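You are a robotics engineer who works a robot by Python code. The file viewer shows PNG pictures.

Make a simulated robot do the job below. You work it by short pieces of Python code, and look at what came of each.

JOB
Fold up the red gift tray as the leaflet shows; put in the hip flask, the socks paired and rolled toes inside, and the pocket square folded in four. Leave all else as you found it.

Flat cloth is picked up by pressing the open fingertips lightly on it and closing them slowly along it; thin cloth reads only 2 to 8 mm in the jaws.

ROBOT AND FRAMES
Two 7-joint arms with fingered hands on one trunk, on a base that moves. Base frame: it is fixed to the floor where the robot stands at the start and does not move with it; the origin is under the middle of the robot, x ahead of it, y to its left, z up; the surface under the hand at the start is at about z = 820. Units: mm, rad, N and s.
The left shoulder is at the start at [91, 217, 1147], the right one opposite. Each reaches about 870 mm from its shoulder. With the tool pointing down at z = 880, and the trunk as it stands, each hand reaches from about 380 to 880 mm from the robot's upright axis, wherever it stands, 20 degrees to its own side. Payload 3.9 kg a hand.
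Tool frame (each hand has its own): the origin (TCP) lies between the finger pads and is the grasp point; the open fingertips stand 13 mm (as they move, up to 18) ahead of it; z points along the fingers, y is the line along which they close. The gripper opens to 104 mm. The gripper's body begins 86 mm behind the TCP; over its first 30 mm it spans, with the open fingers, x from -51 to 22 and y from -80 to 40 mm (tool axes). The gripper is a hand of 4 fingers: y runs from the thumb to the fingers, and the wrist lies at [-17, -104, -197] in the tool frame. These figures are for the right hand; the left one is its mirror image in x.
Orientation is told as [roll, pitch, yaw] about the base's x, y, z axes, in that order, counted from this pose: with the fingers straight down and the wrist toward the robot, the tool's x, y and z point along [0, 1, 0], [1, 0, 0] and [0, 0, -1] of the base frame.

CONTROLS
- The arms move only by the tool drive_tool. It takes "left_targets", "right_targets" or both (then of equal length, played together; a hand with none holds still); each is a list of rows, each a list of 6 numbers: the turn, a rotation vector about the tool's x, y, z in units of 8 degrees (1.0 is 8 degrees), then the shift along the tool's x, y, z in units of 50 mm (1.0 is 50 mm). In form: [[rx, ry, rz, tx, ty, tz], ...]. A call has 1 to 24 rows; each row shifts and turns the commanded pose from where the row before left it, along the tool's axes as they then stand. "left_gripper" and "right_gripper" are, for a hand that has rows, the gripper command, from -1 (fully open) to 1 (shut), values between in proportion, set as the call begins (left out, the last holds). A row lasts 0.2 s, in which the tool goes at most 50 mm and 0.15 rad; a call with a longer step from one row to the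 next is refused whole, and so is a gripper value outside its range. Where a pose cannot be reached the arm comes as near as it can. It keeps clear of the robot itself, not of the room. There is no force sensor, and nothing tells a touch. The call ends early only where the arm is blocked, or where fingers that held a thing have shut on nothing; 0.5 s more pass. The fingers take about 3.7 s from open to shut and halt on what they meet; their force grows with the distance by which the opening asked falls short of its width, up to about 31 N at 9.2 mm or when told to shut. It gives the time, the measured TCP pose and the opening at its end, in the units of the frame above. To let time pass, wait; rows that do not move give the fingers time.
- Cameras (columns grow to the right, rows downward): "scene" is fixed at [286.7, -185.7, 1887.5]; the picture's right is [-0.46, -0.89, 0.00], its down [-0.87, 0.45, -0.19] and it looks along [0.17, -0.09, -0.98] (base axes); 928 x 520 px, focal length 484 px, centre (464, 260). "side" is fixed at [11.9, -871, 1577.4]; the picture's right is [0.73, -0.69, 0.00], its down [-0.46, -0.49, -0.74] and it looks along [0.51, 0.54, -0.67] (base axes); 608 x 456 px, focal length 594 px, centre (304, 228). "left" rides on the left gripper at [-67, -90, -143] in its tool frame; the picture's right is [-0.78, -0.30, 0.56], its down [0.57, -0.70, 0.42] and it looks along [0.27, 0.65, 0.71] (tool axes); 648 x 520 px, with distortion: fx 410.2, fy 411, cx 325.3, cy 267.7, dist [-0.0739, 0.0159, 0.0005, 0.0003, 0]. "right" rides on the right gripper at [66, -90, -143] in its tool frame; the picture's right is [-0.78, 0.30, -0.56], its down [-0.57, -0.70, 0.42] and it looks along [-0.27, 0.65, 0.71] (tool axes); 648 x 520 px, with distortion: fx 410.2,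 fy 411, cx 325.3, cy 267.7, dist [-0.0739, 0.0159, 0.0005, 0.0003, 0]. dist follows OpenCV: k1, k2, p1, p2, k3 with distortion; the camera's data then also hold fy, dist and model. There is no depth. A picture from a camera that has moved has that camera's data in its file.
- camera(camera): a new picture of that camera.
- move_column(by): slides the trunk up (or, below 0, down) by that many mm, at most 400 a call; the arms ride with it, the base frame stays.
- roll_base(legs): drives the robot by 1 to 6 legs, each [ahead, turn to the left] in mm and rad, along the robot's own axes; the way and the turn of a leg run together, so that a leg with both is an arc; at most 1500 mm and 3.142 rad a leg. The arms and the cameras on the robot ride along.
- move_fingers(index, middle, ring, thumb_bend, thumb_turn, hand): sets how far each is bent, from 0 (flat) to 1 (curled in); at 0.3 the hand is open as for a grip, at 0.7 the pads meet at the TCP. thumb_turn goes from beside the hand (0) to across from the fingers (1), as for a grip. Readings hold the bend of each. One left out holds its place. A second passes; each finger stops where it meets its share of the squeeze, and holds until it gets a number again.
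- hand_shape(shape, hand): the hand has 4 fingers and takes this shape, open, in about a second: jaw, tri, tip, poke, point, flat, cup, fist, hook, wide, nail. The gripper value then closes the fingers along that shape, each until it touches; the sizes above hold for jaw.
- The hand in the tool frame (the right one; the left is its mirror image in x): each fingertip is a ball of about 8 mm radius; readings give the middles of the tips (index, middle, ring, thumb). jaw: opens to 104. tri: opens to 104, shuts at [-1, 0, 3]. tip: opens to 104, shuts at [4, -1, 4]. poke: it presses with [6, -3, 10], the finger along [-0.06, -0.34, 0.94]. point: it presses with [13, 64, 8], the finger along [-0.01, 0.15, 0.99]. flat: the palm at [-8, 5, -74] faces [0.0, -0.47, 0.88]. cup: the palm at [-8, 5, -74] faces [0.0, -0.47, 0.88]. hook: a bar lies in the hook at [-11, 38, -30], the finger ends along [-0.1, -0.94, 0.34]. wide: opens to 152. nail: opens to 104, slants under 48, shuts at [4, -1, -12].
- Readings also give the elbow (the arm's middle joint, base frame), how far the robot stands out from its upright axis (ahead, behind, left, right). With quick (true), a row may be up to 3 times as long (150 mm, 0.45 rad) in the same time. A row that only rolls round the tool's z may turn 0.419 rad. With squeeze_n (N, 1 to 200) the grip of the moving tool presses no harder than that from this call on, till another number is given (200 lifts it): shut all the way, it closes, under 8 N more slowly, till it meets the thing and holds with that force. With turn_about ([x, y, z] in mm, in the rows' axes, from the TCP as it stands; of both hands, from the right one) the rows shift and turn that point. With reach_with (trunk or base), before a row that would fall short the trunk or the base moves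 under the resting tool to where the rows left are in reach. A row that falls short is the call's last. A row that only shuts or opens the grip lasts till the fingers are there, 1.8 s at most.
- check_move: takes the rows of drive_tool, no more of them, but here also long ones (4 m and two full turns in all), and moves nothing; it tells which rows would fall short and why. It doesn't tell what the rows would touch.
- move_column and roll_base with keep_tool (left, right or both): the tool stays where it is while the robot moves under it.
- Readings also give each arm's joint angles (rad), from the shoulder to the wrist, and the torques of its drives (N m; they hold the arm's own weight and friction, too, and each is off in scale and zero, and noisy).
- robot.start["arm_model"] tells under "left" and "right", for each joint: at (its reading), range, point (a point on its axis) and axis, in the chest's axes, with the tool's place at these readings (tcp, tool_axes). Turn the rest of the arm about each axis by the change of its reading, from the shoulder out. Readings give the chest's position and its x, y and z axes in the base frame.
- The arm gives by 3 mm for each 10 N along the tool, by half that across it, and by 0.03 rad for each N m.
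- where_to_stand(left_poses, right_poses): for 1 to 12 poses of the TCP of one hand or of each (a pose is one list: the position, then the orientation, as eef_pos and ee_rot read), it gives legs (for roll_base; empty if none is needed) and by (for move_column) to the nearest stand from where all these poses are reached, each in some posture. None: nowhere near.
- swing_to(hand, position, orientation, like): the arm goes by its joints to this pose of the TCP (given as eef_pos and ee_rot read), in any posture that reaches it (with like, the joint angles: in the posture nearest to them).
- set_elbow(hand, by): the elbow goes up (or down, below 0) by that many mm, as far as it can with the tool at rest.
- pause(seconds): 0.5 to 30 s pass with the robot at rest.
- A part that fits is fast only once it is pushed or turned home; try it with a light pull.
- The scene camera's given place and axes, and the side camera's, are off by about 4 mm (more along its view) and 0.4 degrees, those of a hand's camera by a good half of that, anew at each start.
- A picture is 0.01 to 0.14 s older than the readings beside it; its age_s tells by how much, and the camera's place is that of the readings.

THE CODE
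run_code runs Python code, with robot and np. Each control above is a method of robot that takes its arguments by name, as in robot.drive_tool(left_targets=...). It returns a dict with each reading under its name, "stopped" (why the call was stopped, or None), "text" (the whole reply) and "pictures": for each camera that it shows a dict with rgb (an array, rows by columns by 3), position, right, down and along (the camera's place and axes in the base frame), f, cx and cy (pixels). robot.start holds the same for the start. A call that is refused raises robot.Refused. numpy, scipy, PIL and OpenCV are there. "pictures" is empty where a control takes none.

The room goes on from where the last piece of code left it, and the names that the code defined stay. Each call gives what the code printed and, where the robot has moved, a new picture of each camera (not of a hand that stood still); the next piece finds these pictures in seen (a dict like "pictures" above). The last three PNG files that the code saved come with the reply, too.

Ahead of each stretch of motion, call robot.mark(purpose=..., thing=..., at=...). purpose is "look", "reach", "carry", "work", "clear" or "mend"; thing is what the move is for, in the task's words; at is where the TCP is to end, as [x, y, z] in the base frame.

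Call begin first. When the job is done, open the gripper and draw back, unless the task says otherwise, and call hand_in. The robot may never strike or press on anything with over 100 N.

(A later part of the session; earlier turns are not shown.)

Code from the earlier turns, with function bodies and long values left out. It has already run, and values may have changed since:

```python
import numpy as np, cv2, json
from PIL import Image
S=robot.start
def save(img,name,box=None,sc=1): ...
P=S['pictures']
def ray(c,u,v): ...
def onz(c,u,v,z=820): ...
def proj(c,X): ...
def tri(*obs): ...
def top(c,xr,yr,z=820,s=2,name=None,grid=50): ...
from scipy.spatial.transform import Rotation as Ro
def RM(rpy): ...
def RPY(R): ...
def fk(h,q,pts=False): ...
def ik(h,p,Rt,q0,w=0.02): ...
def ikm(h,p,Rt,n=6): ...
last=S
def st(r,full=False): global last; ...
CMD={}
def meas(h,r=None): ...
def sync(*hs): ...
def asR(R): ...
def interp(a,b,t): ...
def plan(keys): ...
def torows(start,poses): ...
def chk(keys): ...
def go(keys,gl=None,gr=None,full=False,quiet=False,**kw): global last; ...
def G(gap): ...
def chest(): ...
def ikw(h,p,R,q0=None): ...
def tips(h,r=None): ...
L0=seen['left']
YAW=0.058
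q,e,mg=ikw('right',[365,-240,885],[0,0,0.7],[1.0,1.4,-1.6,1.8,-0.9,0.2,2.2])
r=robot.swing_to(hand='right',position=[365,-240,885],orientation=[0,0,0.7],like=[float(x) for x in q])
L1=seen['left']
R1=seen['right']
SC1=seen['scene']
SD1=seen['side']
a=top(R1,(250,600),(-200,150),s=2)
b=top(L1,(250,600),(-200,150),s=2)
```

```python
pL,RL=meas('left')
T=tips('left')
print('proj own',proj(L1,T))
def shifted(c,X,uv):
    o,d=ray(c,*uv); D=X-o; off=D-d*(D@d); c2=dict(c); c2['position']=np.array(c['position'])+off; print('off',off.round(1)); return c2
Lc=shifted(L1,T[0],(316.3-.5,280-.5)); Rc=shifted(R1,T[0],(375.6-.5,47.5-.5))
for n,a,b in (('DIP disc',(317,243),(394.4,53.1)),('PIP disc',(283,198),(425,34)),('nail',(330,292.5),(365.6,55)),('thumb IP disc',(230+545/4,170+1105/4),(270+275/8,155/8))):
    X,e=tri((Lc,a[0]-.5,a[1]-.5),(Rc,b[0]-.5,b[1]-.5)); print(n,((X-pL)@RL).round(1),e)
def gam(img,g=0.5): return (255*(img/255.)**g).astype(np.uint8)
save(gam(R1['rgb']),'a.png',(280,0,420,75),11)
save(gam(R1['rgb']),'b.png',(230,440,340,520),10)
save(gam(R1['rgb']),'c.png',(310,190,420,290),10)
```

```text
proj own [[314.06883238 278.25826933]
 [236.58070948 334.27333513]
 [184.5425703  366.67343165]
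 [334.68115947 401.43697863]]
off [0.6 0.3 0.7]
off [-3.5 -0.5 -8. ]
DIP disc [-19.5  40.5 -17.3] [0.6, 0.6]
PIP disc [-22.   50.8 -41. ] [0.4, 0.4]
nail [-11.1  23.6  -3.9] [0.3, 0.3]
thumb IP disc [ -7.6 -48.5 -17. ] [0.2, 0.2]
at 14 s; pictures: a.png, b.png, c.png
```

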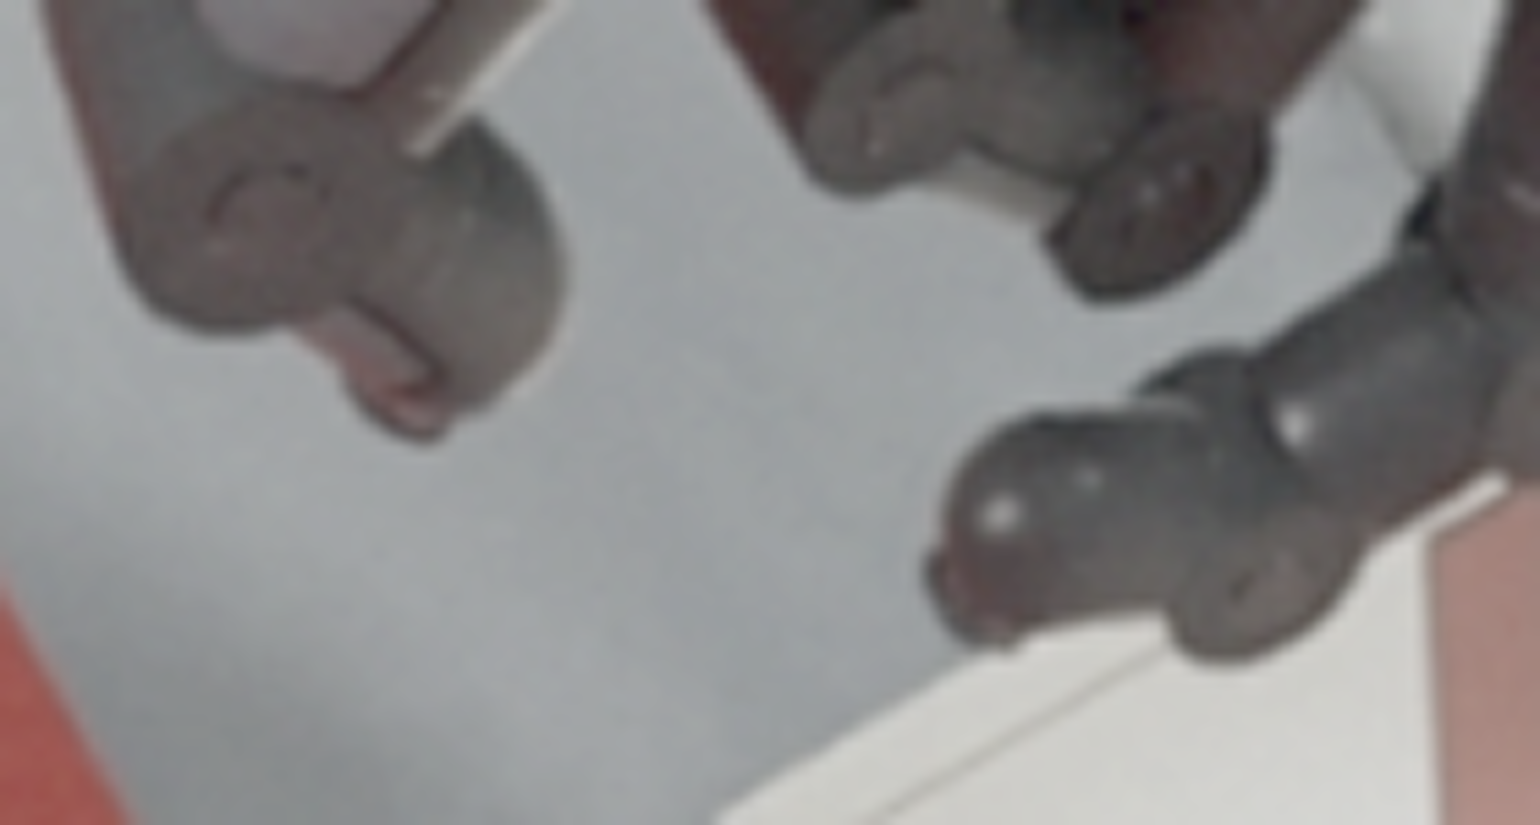

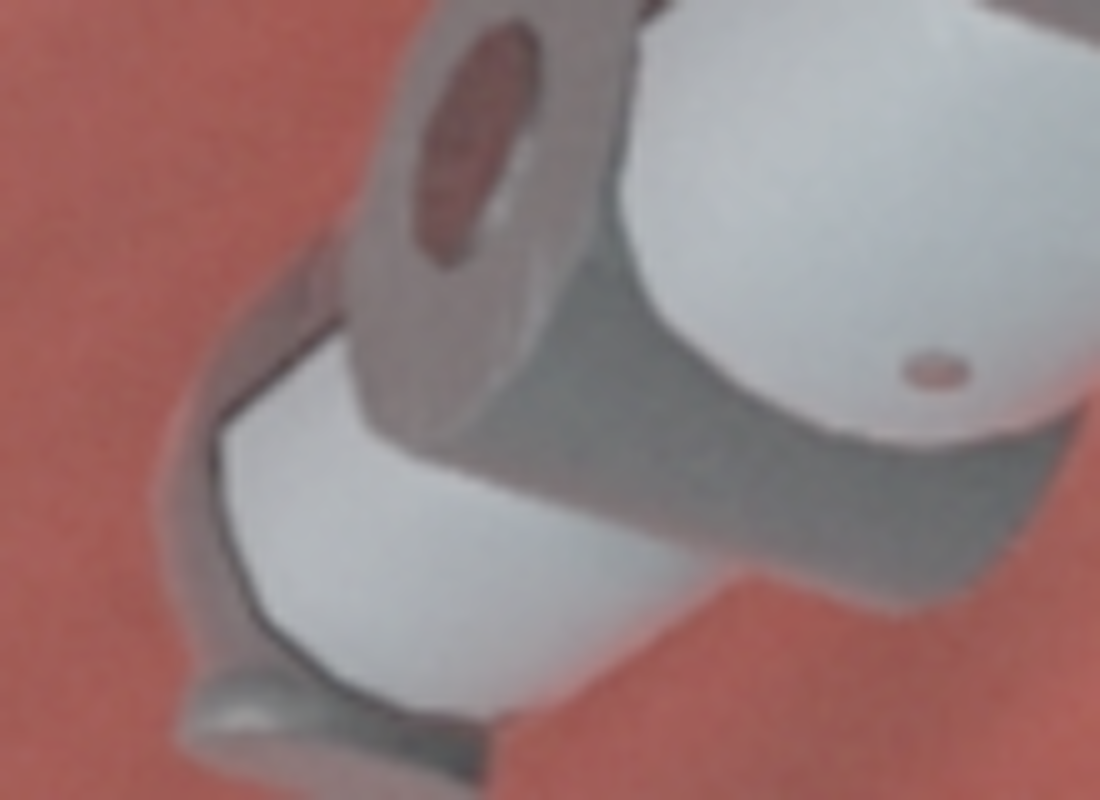

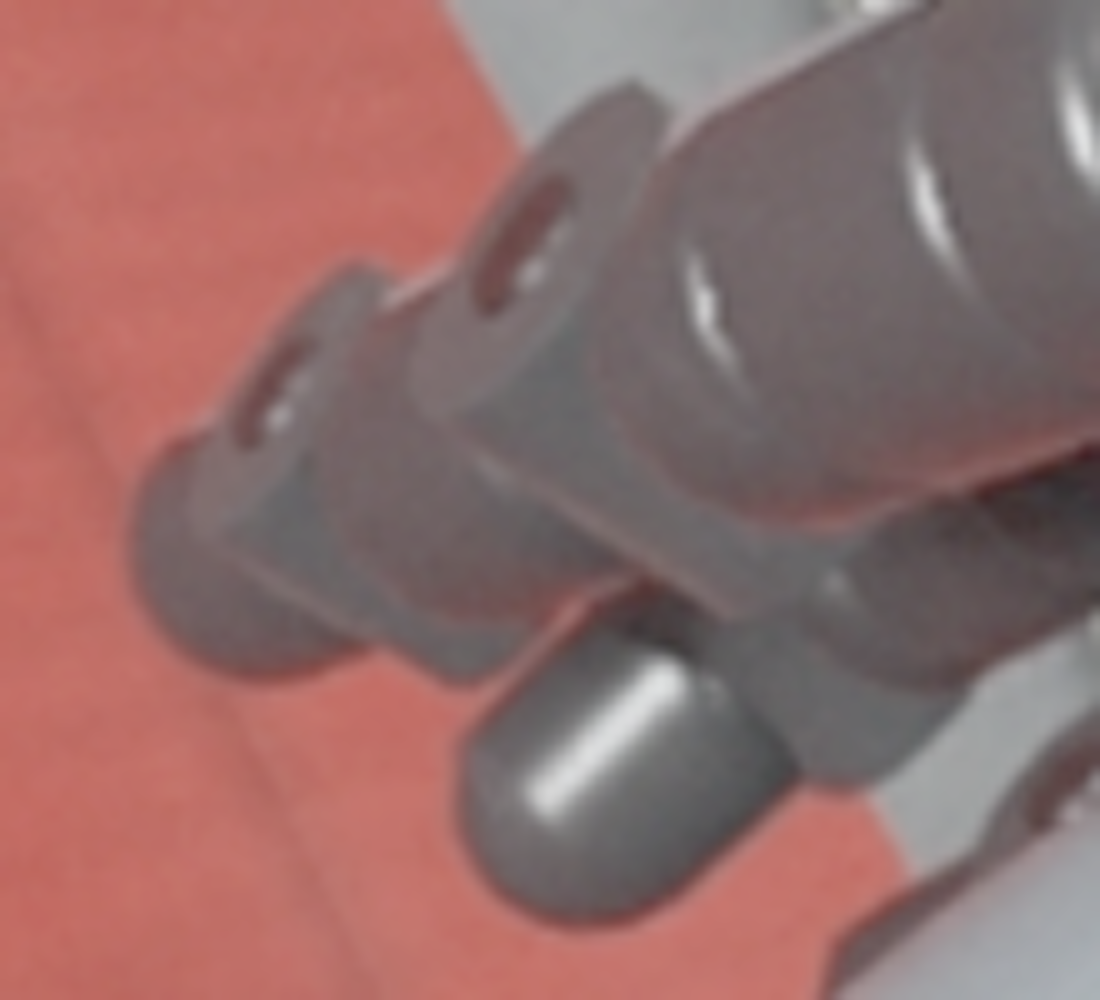

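```python
NI=np.array([-11,23.6,-3.5])
def at(pt,X,R):
    R=asR(R); return (np.array(X,float)-R@np.array(pt,float),R)
def pt(h,p_tool,r=None):
    p,R=meas(h,r); return (p+R@np.array(p_tool,float)).round(1)
RLn=RM([0,0.087,YAW])
robot.mark(purpose='reach',thing='far long wall and floor of the red gift tray',at=[480,-35,826])
r=go([dict(L=at(NI,[503,-45,838],RLn),R=([362,-235,850],None),v=20),dict(L=at(NI,[503,-45,828],RLn),R=([362,-235,840],None),v=5)],full=True)
def dz(h,r=None): return meas(h,r)[0][2]-CMD[h][0][2]
b0={h:np.array(last[h+'_fingertips']) for h in CMD}; e0={h:dz(h) for h in CMD}
done={'left':False,'right':False}
for k in range(6):
    d={}
    for h in done:
        if not done[h]: d[h[0].upper()]=(CMD[h][0]-[0,0,2.5],None)
    if not d: break
    r=go([d],quiet=True)
    for h in done:
        df=np.array(r[h+'_fingertips'])-b0[h]
        print(k,h,'cmd z %.1f err %.1f'%(CMD[h][0][2],dz(h)-e0[h]),'tipshift',df[:,1:].round(1).tolist(),'tq',r[h+'_joint torques'][:6])
        if dz(h)-e0[h]+np.abs(df).max()>1.2: done[h]=True
print(pt('left',NI),tips('right'))
```

```text
left [479.1 -35.1 826.4] [0.002 0.086 0.056] err [ 0.5  0.3 -0.2] [ 0.002 -0.001 -0.002] gap 40.1 q [ 1.24  0.44 -1.4   1.18 -2.31  1.07 -1.88]
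    bend [0.65, 0.93, 0.95, 0.44, 1.0] tips [[-10.7, 27.8, -12.0], [10.9, -2.5, -46.2], [30.0, -7.4, -54.1], [-1.1, -28.5, -13.4]] tq [19.59, 2.4, 7.78, 0.72, 0.07, -0.42, 0.33]
right [ 362.1 -235.7  839.8] [0.004 0.002 0.702] err [ 0.1 -0.7 -0.2] [ 0.002  0.001 -0.001] gap 103.7 q [ 1.22  1.46 -1.93  1.8  -1.1   0.15  2.55]
    bend [0.3, 0.3, 0.3, 0.3, 0.98] tips [[12.7, 59.2, 2.1], [-11.2, 60.1, 4.1], [-36.0, 60.4, -0.3], [-0.5, -59.5, 0.6]] tq [9.46, 6.41, 6.03, 0.02, 0.6, -0.65, 0.08]
0 left cmd z 824.1 err 0.3 tipshift [[0.0, 0.0], [0.0, 0.0], [0.0, 0.0], [0.0, 0.0]] tq [20.0, 2.54, 7.71, 0.81, 0.1, -0.37]
0 right cmd z 837.5 err 1.5 tipshift [[0.0, 0.0], [0.0, 0.0], [0.0, 0.0], [0.0, 0.0]] tq [8.29, 6.01, 5.75, 0.13, 0.59, -0.57]
1 left cmd z 821.6 err 0.6 tipshift [[0.0, 0.0], [0.0, 0.0], [0.0, 0.0], [0.0, 0.0]] tq [19.89, 2.68, 7.79, 0.9, 0.09, -0.37]
1 right cmd z 837.5 err 1.4 tipshift [[0.0, 0.0], [0.0, 0.0], [0.0, 0.0], [0.0, 0.0]] tq [8.65, 5.95, 5.05, -0.1, 0.54, -0.39]
2 left cmd z 819.1 err -0.3 tipshift [[0.0, 0.0], [0.0, 0.0], [0.0, 0.0], [0.0, 0.0]] tq [20.05, 2.49, 7.74, 0.9, 0.09, -0.39]
2 right cmd z 837.5 err 1.4 tipshift [[0.0, 0.0], [0.0, 0.0], [0.0, 0.0], [0.0, 0.0]] tq [8.33, 5.9, 5.25, 0.18, 0.53, -0.31]
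3 left cmd z 816.6 err 1.3 tipshift [[0.0, 0.0], [0.0, 0.0], [0.0, 0.0], [0.0, 0.0]] tq [18.78, 2.18, 6.88, 0.76, 0.14, -0.32]
3 right cmd z 837.5 err 1.4 tipshift [[0.0, 0.0], [0.0, 0.0], [0.0, 0.0], [0.0, 0.0]] tq [8.2, 5.12, 5.2, -0.36, 0.54, -0.23]
[503.6 -45.  819.2] [[ 399.1 -187.8  836.7]
 [ 415.2 -205.5  834.7]
 [ 431.4 -224.3  839. ]
 [ 316.8 -274.4  838. ]]
at 17 s; pictures: scene, right, left, side
```

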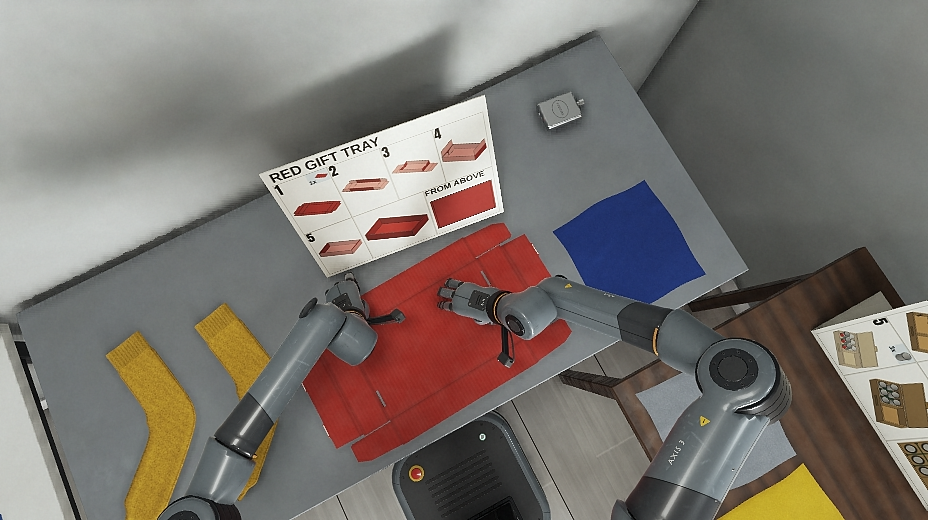

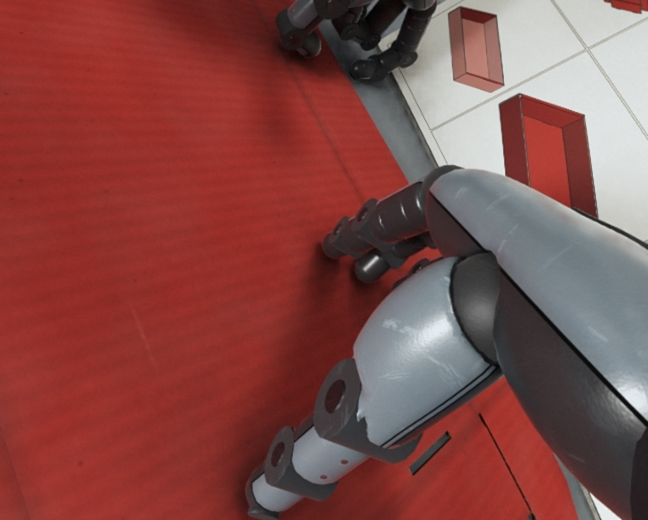

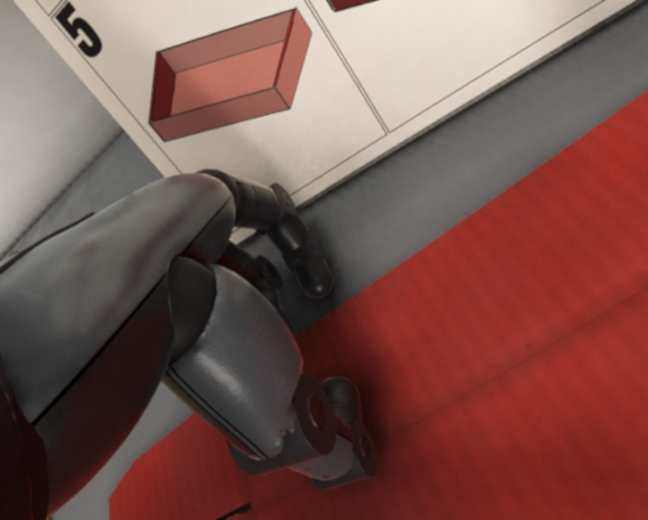

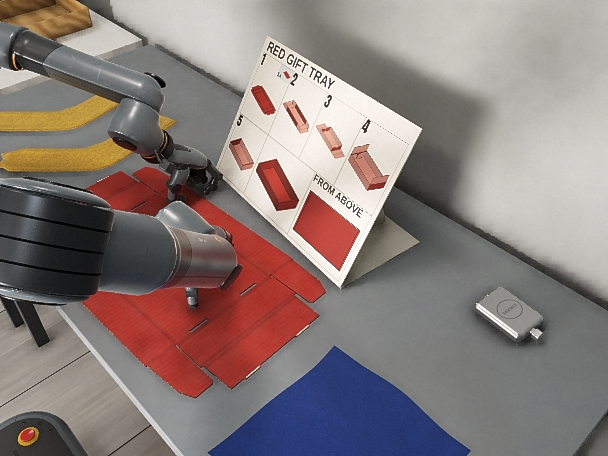

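```python
L2=seen['left'];R2=seen['right']
a=top(L2,(400,560),(-160,60),z=821,s=6,grid=10)
Image.fromarray(gam(a,0.6)).save('a.png')
save(gam(R2['rgb'],0.6),'b.png',(260,0,440,120),8)
top(R2,(250,560),(-380,100),z=826.5,s=3,name='c.png');
```

```text
at 17 s; pictures: a.png, b.png, c.png
```

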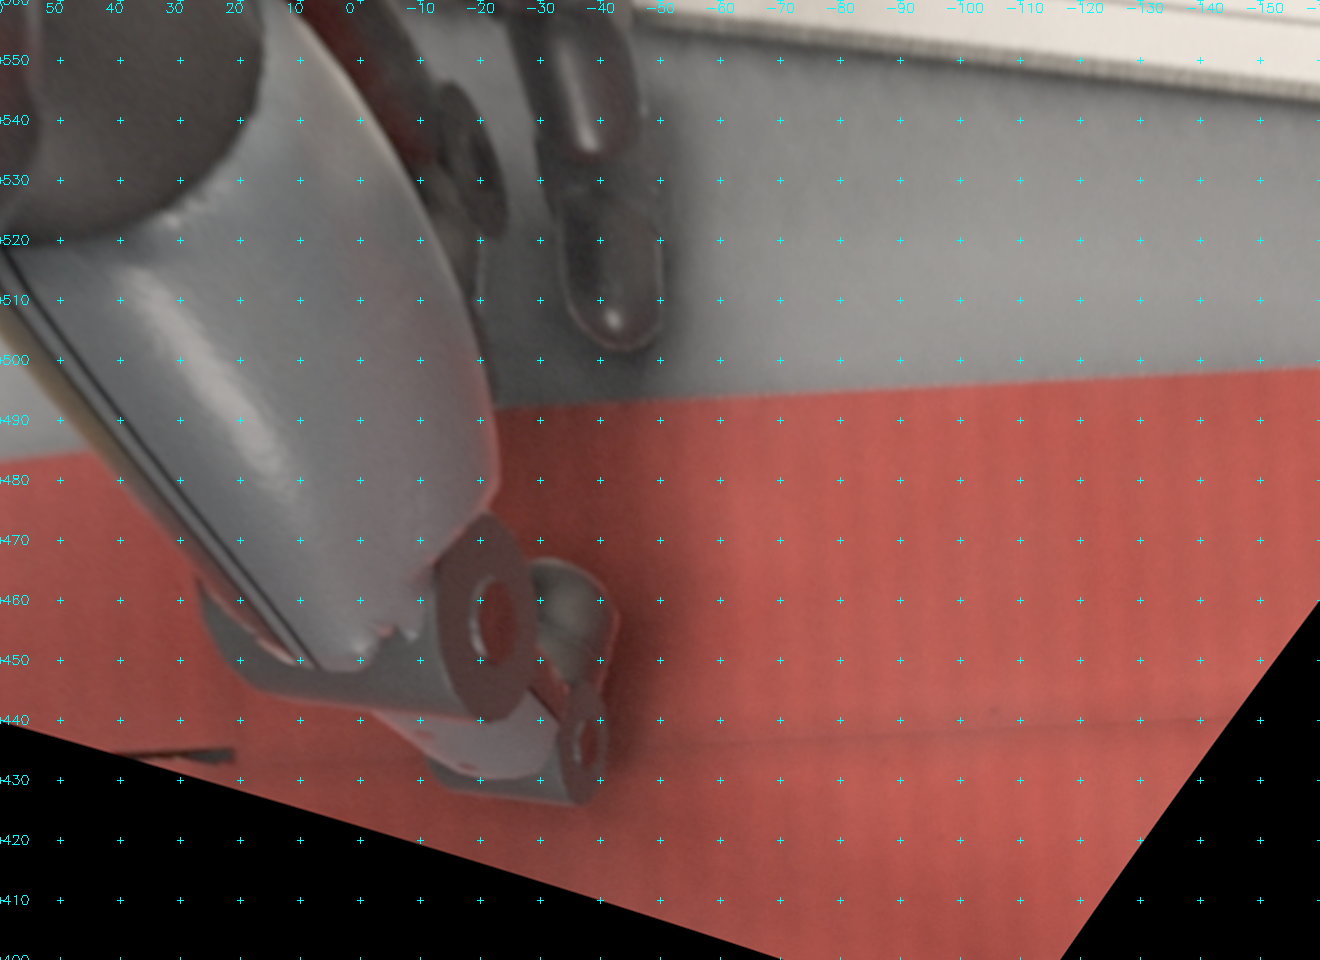

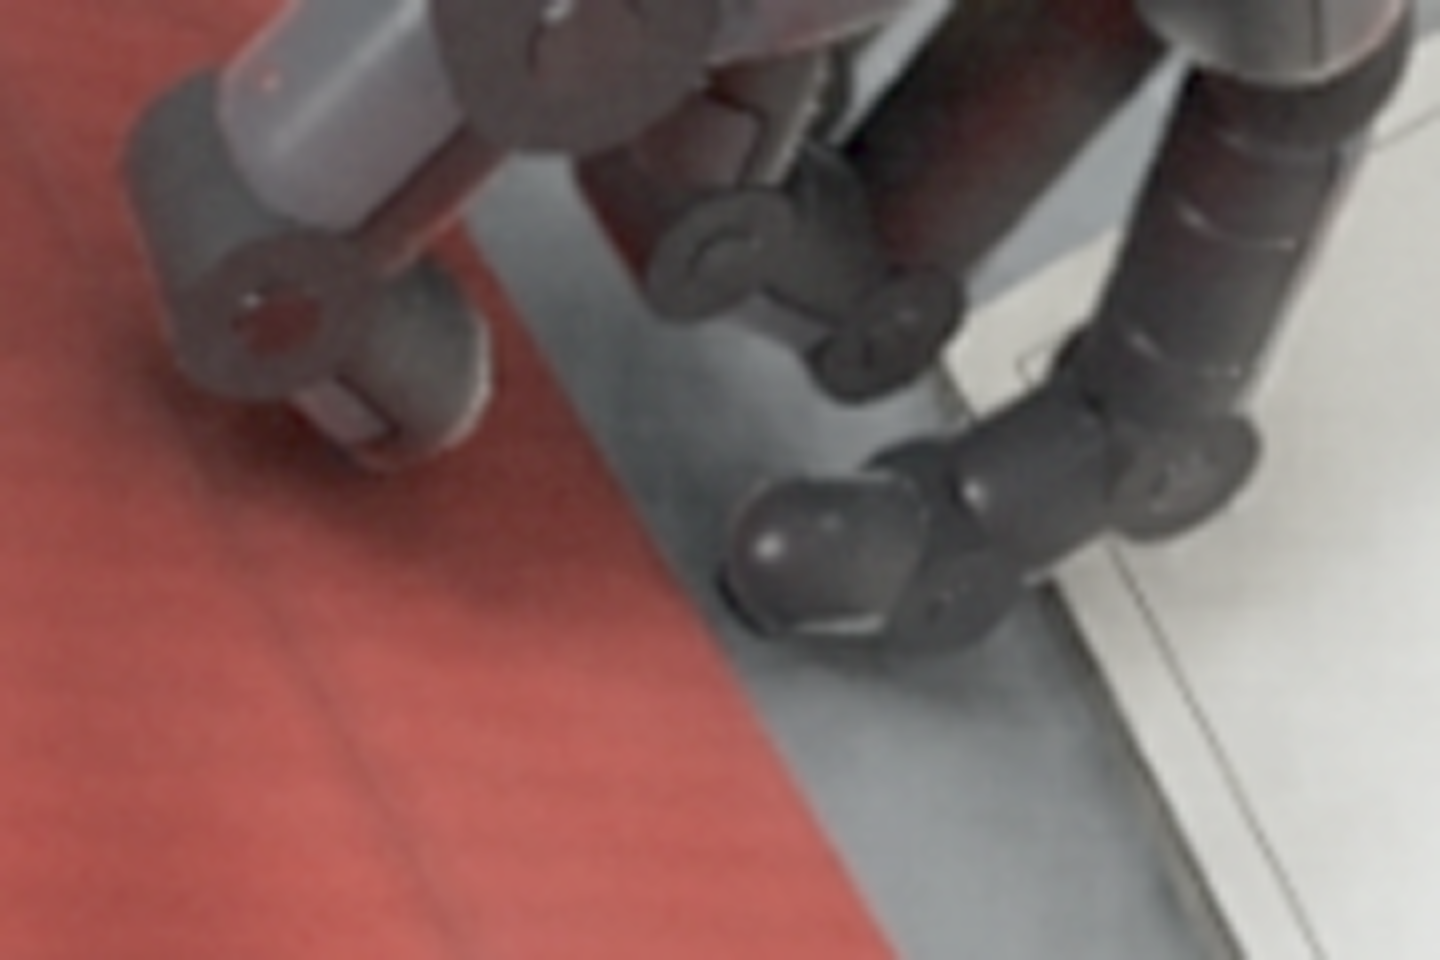

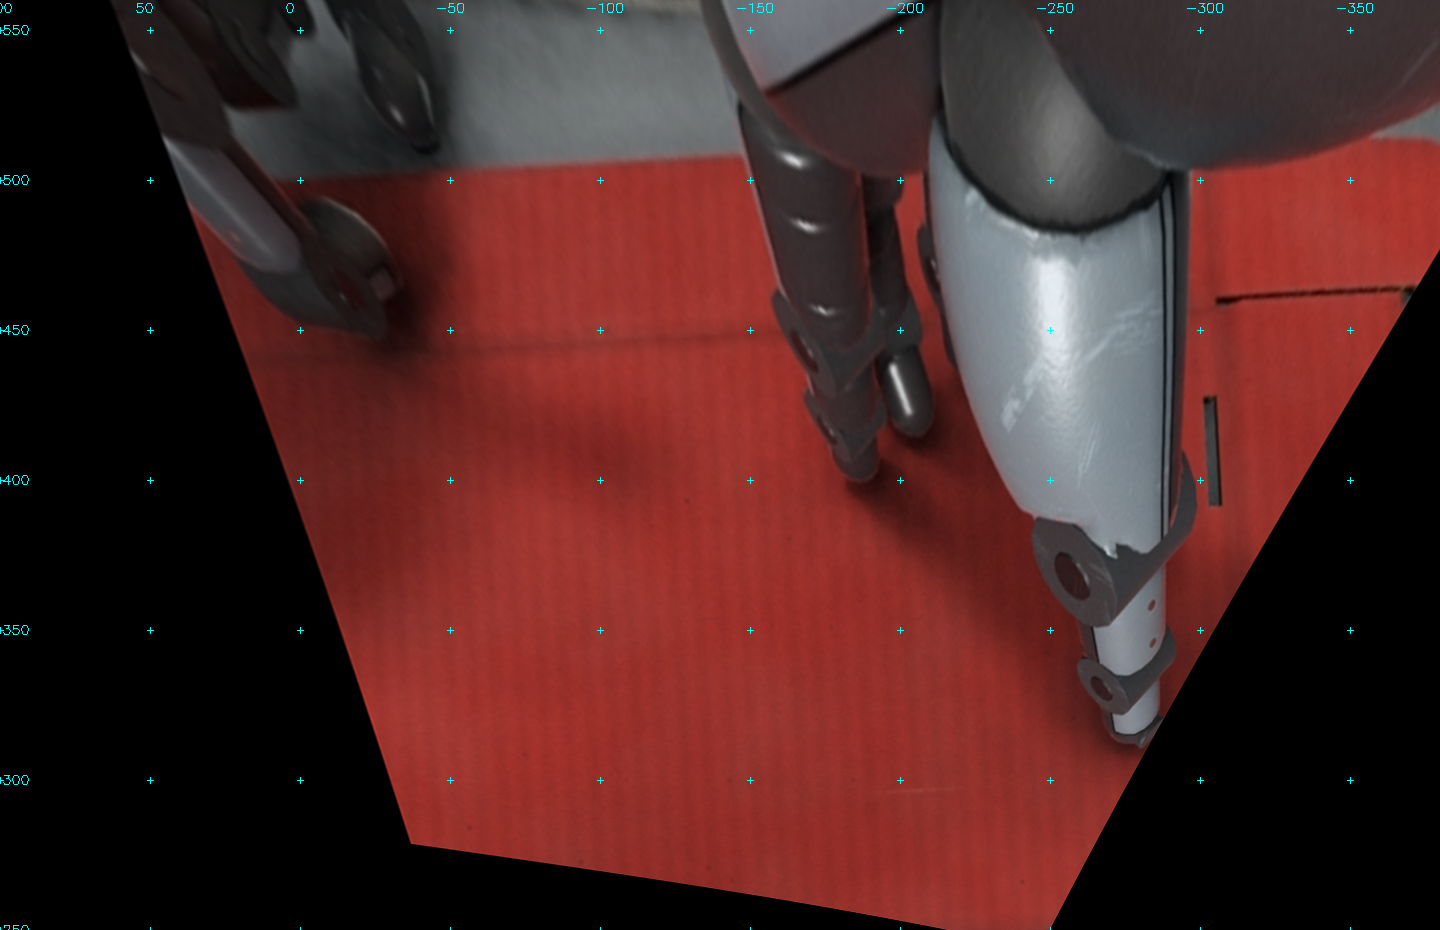

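```python
def Rt(R,rv): return asR(R)@Ro.from_rotvec(rv).as_matrix()
RRh=Rt([0,0,np.pi/2+YAW],[-0.025,0,0])
robot.mark(purpose='reach',thing='floor of the red gift tray',at=[343,-222,835])
keys=[dict(R=([362,-235,847],None),n=1),dict(R=([343,-222,847],RRh),w=0.14),dict(R=([343,-222,834.5],RRh),v=5)]
chk(keys)
r=go(keys,full=True)
robot.mark(purpose='work',thing='far long wall of the red gift tray',at=[466,-36,817])
ex=np.array([np.cos(YAW),np.sin(YAW),0]); ey=np.array([-np.sin(YAW),np.cos(YAW),0]); ez=np.array([0,0,1.])
r=go([dict(L=(CMD['left'][0]-13*ex,None),v=4)],full=True)
L3=robot.camera(camera='left')['pictures']['left']; R3=robot.camera(camera='right')['pictures']['right']
a=top(L3,(400,560),(-160,60),z=821,s=6,grid=10)
Image.fromarray(gam(a,0.6)).save('a.png')
u,v=proj(R3,pt('left',NI)).astype(int); print(u,v)
save(gam(R3['rgb'],0.6),'b.png',(max(u-90,0),max(v-70,0),u+90,v+60),8)
```

```text
11 rows; every row is in reach
right fingertips at the last pose, as now bent (base frame): [[328.0, -164.0, 833.0], [351.0, -162.0, 832.0], [375.0, -160.0, 836.0], [346.0, -282.0, 832.0]]
right [ 343.2 -222.2  836.6] [-0.005 -0.03   1.627] err [ 0.2 -0.2  2.1] [ 0.005 -0.005 -0.002] gap 103.5 q [ 0.89  1.31 -1.48  1.54 -0.76  0.84  1.39]
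    bend [0.3, 0.3, 0.3, 0.3, 0.98] tips [[12.7, 59.2, 2.1], [-11.2, 60.1, 4.1], [-36.0, 60.4, -0.3], [-0.5, -59.5, 0.6]] tq [8.72, 6.86, 5.76, -0.04, 0.7, 0.03, -0.02]
left [467.4 -35.7 817.9] [0.    0.082 0.057] err [1.8 0.5 1.3] [ 0.    -0.005 -0.001] gap 41.6 q [ 1.23  0.44 -1.42  1.22 -2.34  1.07 -1.83]
    bend [0.63, 0.93, 0.95, 0.44, 1.0] tips [[-10.2, 29.7, -11.1], [10.9, -2.5, -46.2], [30.0, -7.4, -54.1], [-1.1, -28.5, -13.4]] tq [17.06, 1.24, 6.02, 1.99, 0.74, 0.16, 0.22]
510 289
at 21 s; pictures: scene, right, left, side, a.png, b.png
```

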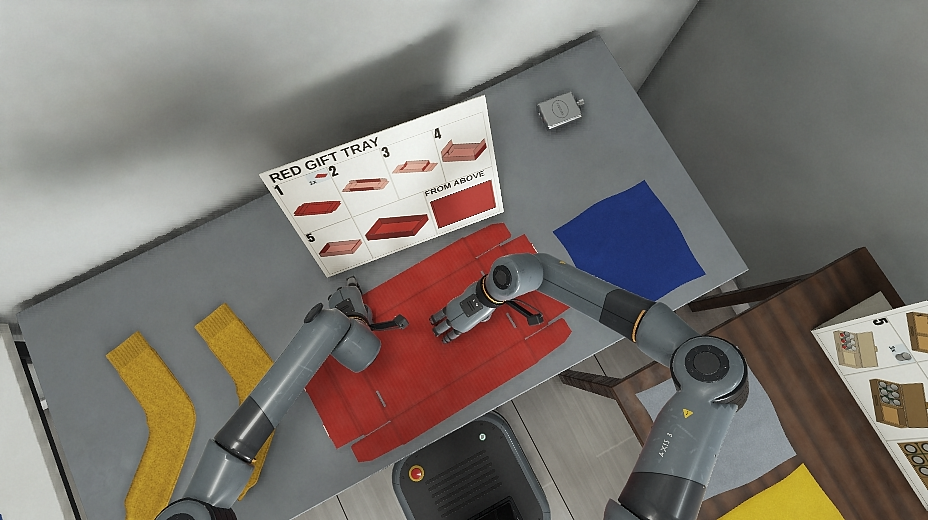

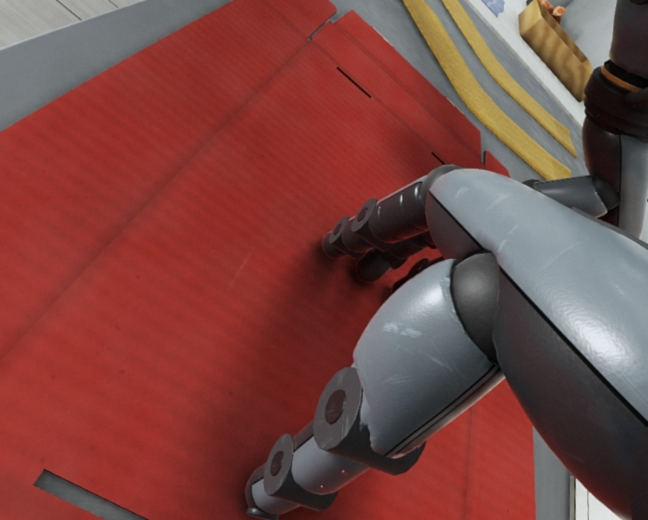

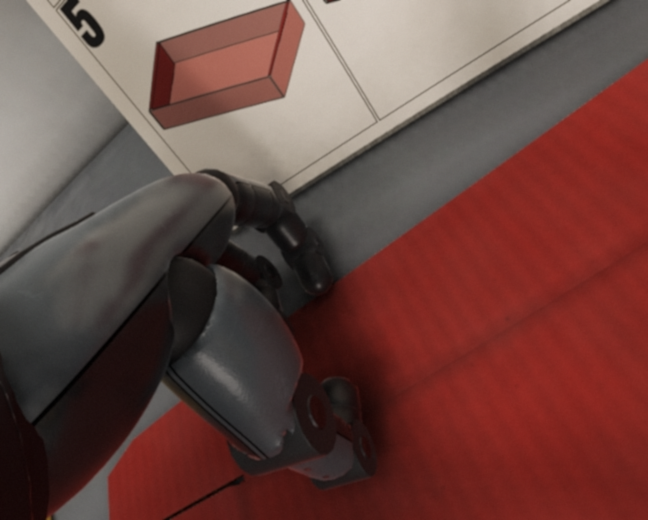

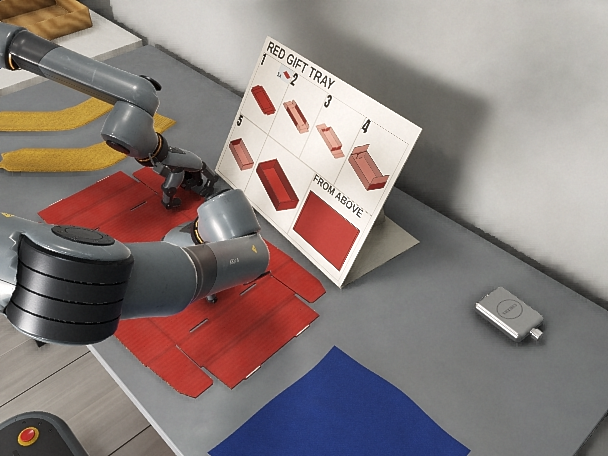

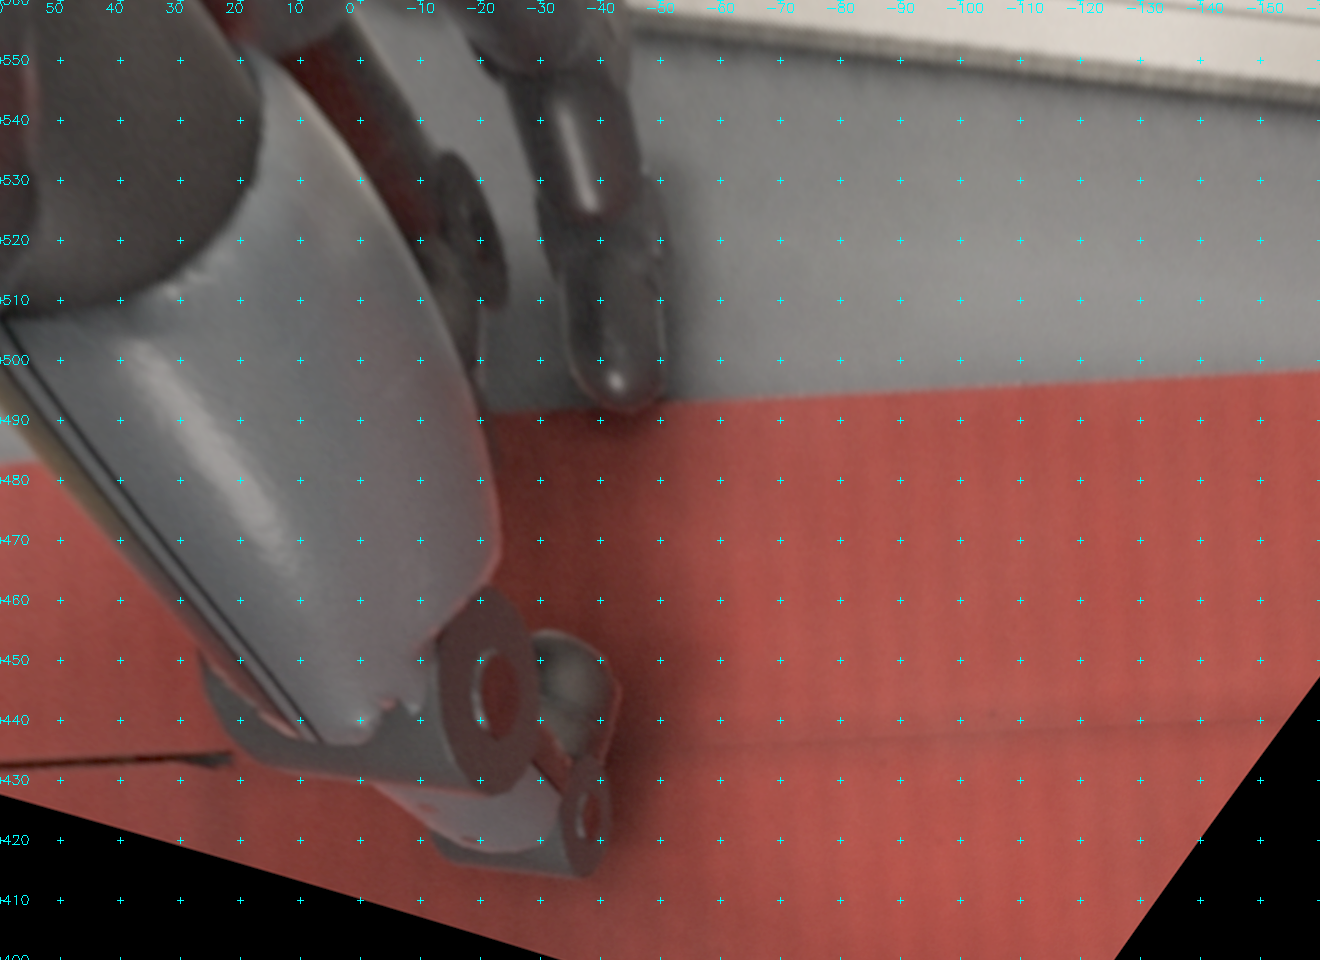

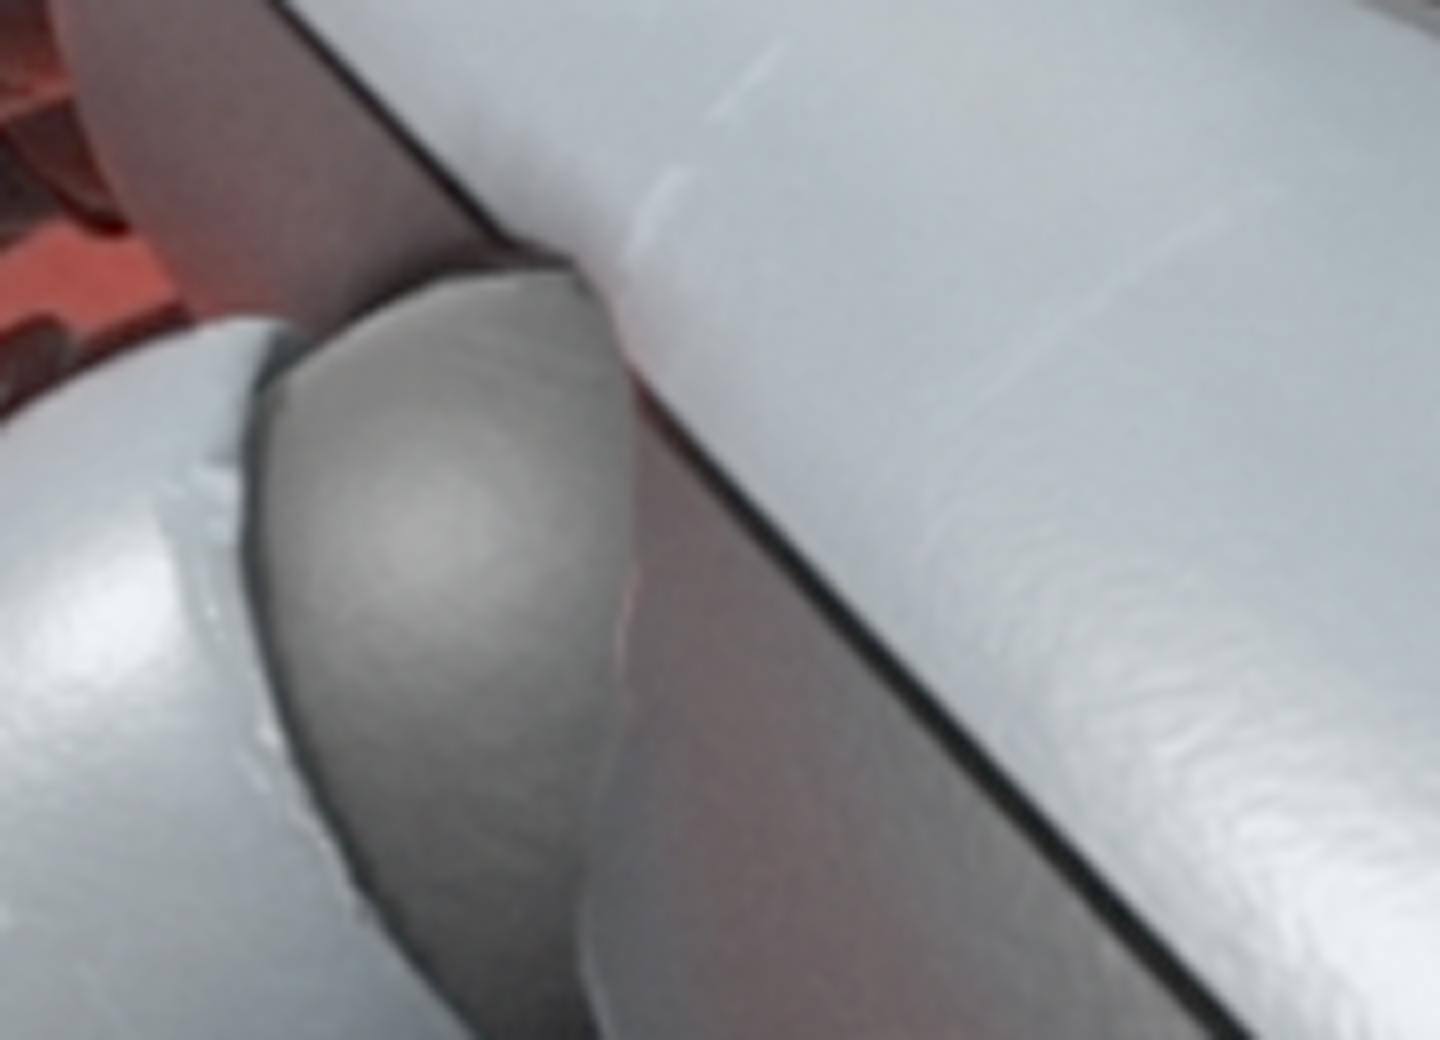

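```python
n0=CMD['left'][0]+CMD['left'][1]@NI; print(n0)
Hf=n0-55*ex; Hf[2]=820.5
def arcp(H,out,rad,deg): a=np.radians(deg); return H+rad*(np.cos(a)*out+np.sin(a)*ez)
r=go([dict(L=at(NI,arcp(Hf,ex,55.5,d),RLn)) for d in (2,6,12,18,25)],full=True)
L3=robot.camera(camera='left')['pictures']['left']
save(gam(L3['rgb'],0.6),'a.png',(230,170,480,400),5)
```

```text
[490.02185987 -45.75357733 818.        ]
left [460.8 -36.2 842.8] [0.002 0.086 0.056] err [-0.1  0.2  0.3] [ 0.002 -0.001 -0.002] gap 40.3 q [ 1.26  0.48 -1.41  1.29 -2.31  1.12 -1.83]
    bend [0.66, 0.93, 0.95, 0.43, 1.0] tips [[-10.1, 26.6, -12.7], [10.9, -2.5, -46.2], [30.0, -7.4, -54.1], [-1.1, -28.5, -13.4]] tq [19.64, 2.53, 8.43, 0.67, 0.2, -0.32, 0.23]
at 25 s; pictures: scene, right, left, side, a.png
```

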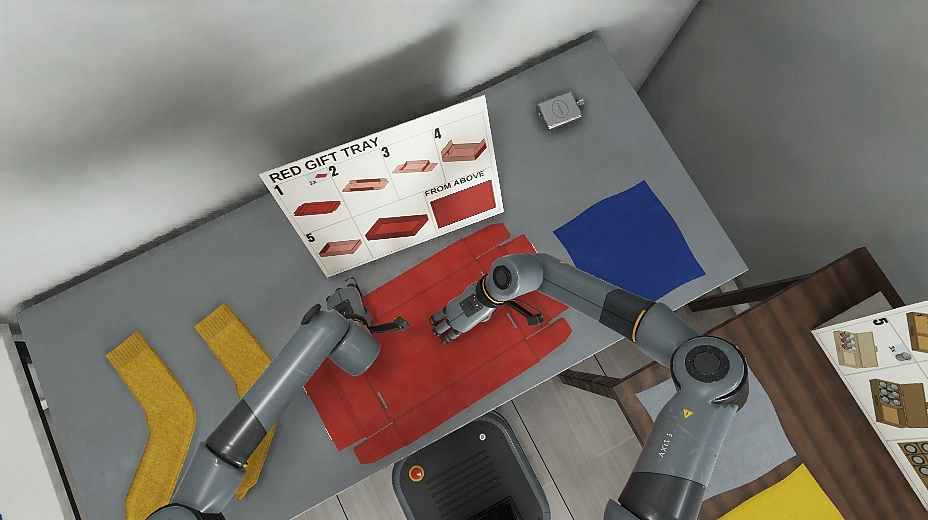

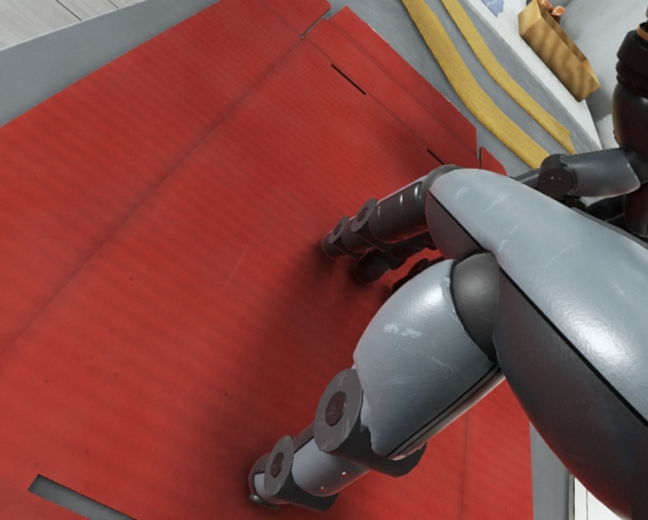

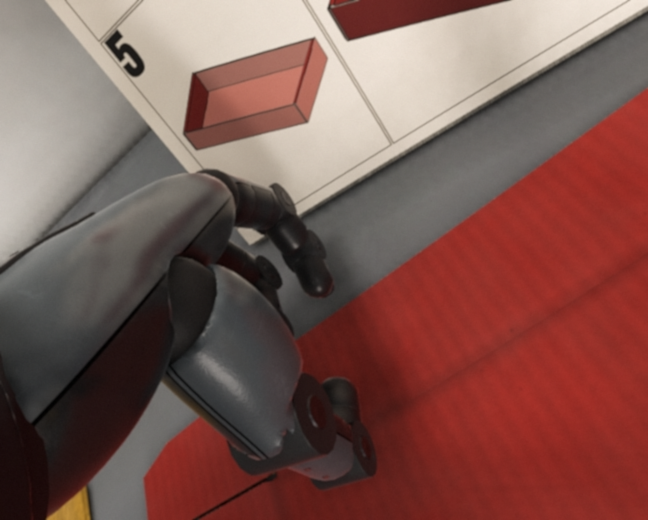

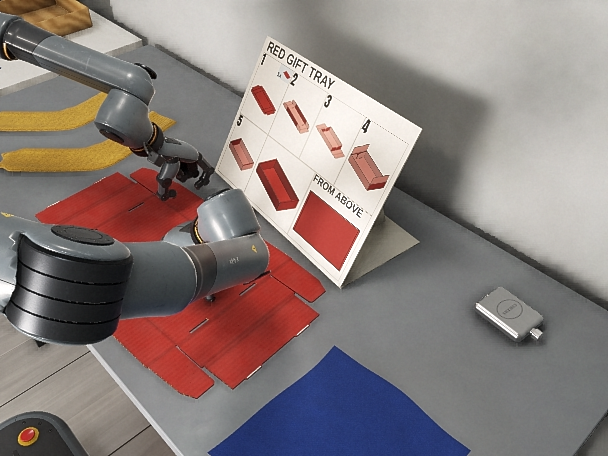

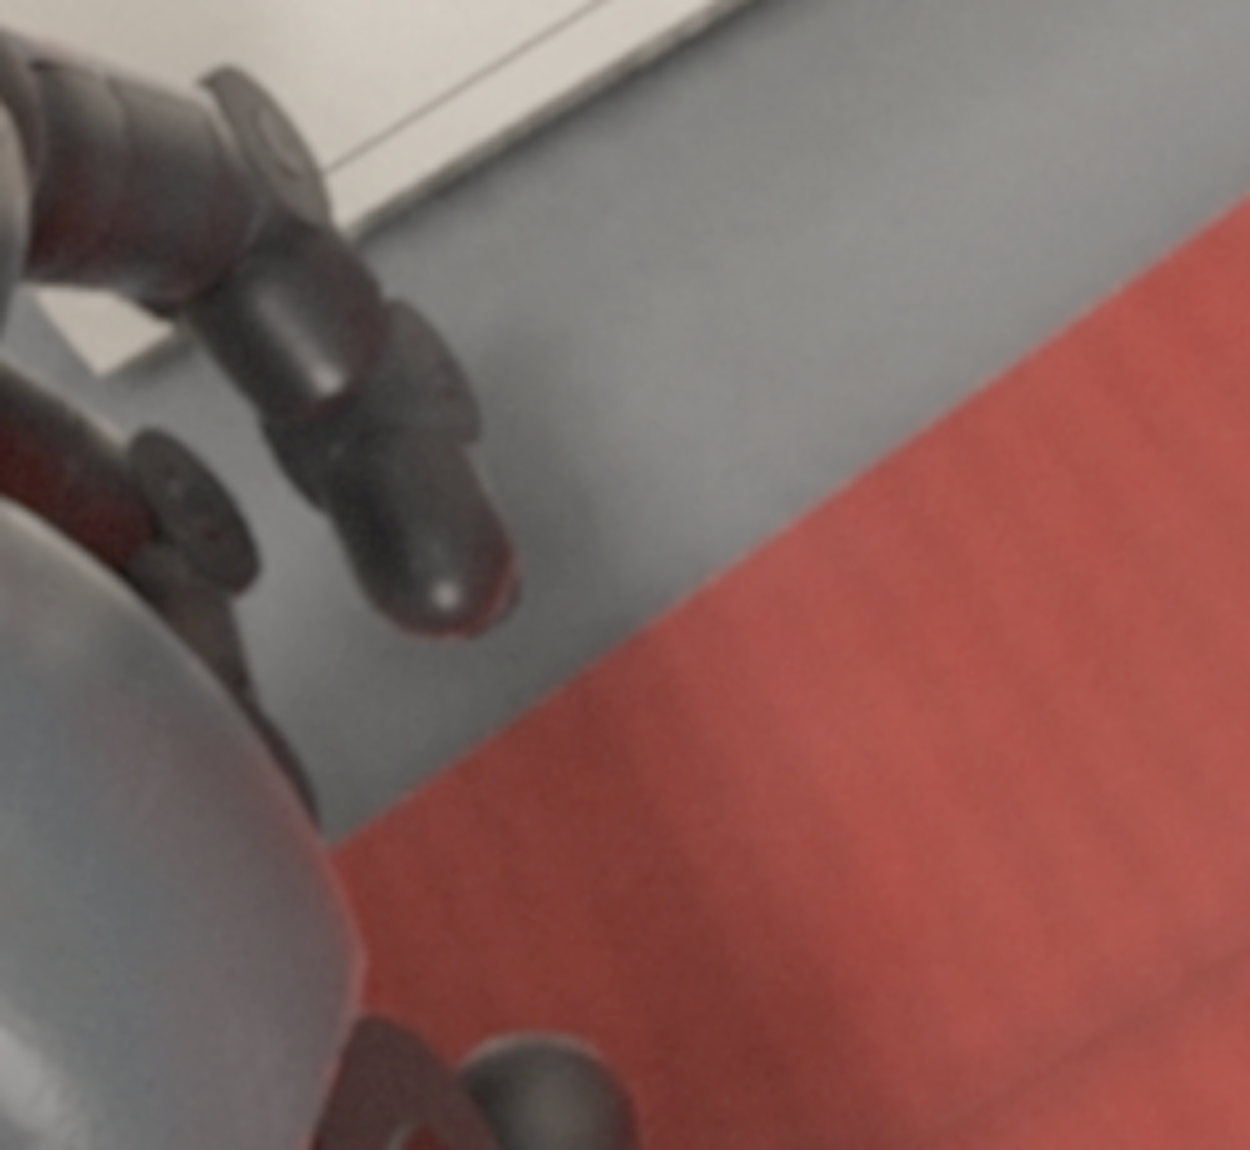

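```python
a=top(L3,(400,560),(-220,100),z=821,s=4.5,grid=10)
Image.fromarray(gam(a,0.6)).save('a.png')
st(last,True)
SD3=seen['side']
Image.fromarray(np.hstack([cv2.resize(x['rgb'][150:350,100:340],None,fx=3.2,fy=3.2,interpolation=cv2.INTER_CUBIC) for x in (SD1,SD3)])).save('b.png')
top(seen['scene'],(150,600),(-450,250),z=820,s=2.2,name='c.png');
```

```text
left [460.8 -36.2 842.8] [0.002 0.086 0.056] nail gap 40.3 q [ 1.26  0.48 -1.41  1.29 -2.31  1.12 -1.83]
    bend [0.66, 0.93, 0.95, 0.43, 1.0] tips [[-10.1, 26.6, -12.7], [10.9, -2.5, -46.2], [30.0, -7.4, -54.1], [-1.1, -28.5, -13.4]] tq [19.64, 2.53, 8.43, 0.67, 0.2, -0.32, 0.23] elb [236.9, 267.0, 1169.3]
right [ 343.4 -221.9  837. ] [-0.005 -0.03   1.627] jaw gap 92.6 q [ 0.89  1.31 -1.48  1.55 -0.76  0.84  1.39]
    bend [0.3, 0.3, 0.3, 0.4, 0.98] tips [[12.7, 59.2, 2.1], [-11.2, 60.1, 4.1], [-36.0, 60.4, -0.3], [0.5, -56.0, 0.9]] tq [8.49, 7.5, 5.31, -0.02, 0.53, -0.06, -0.02] elb [100.0, -472.1, 1197.9]
base [-130.7, -2.0, 0.002] chest [-129.5, -0.8, 1228.5] t 24.4
at 25 s; pictures: a.png, b.png, c.png
```

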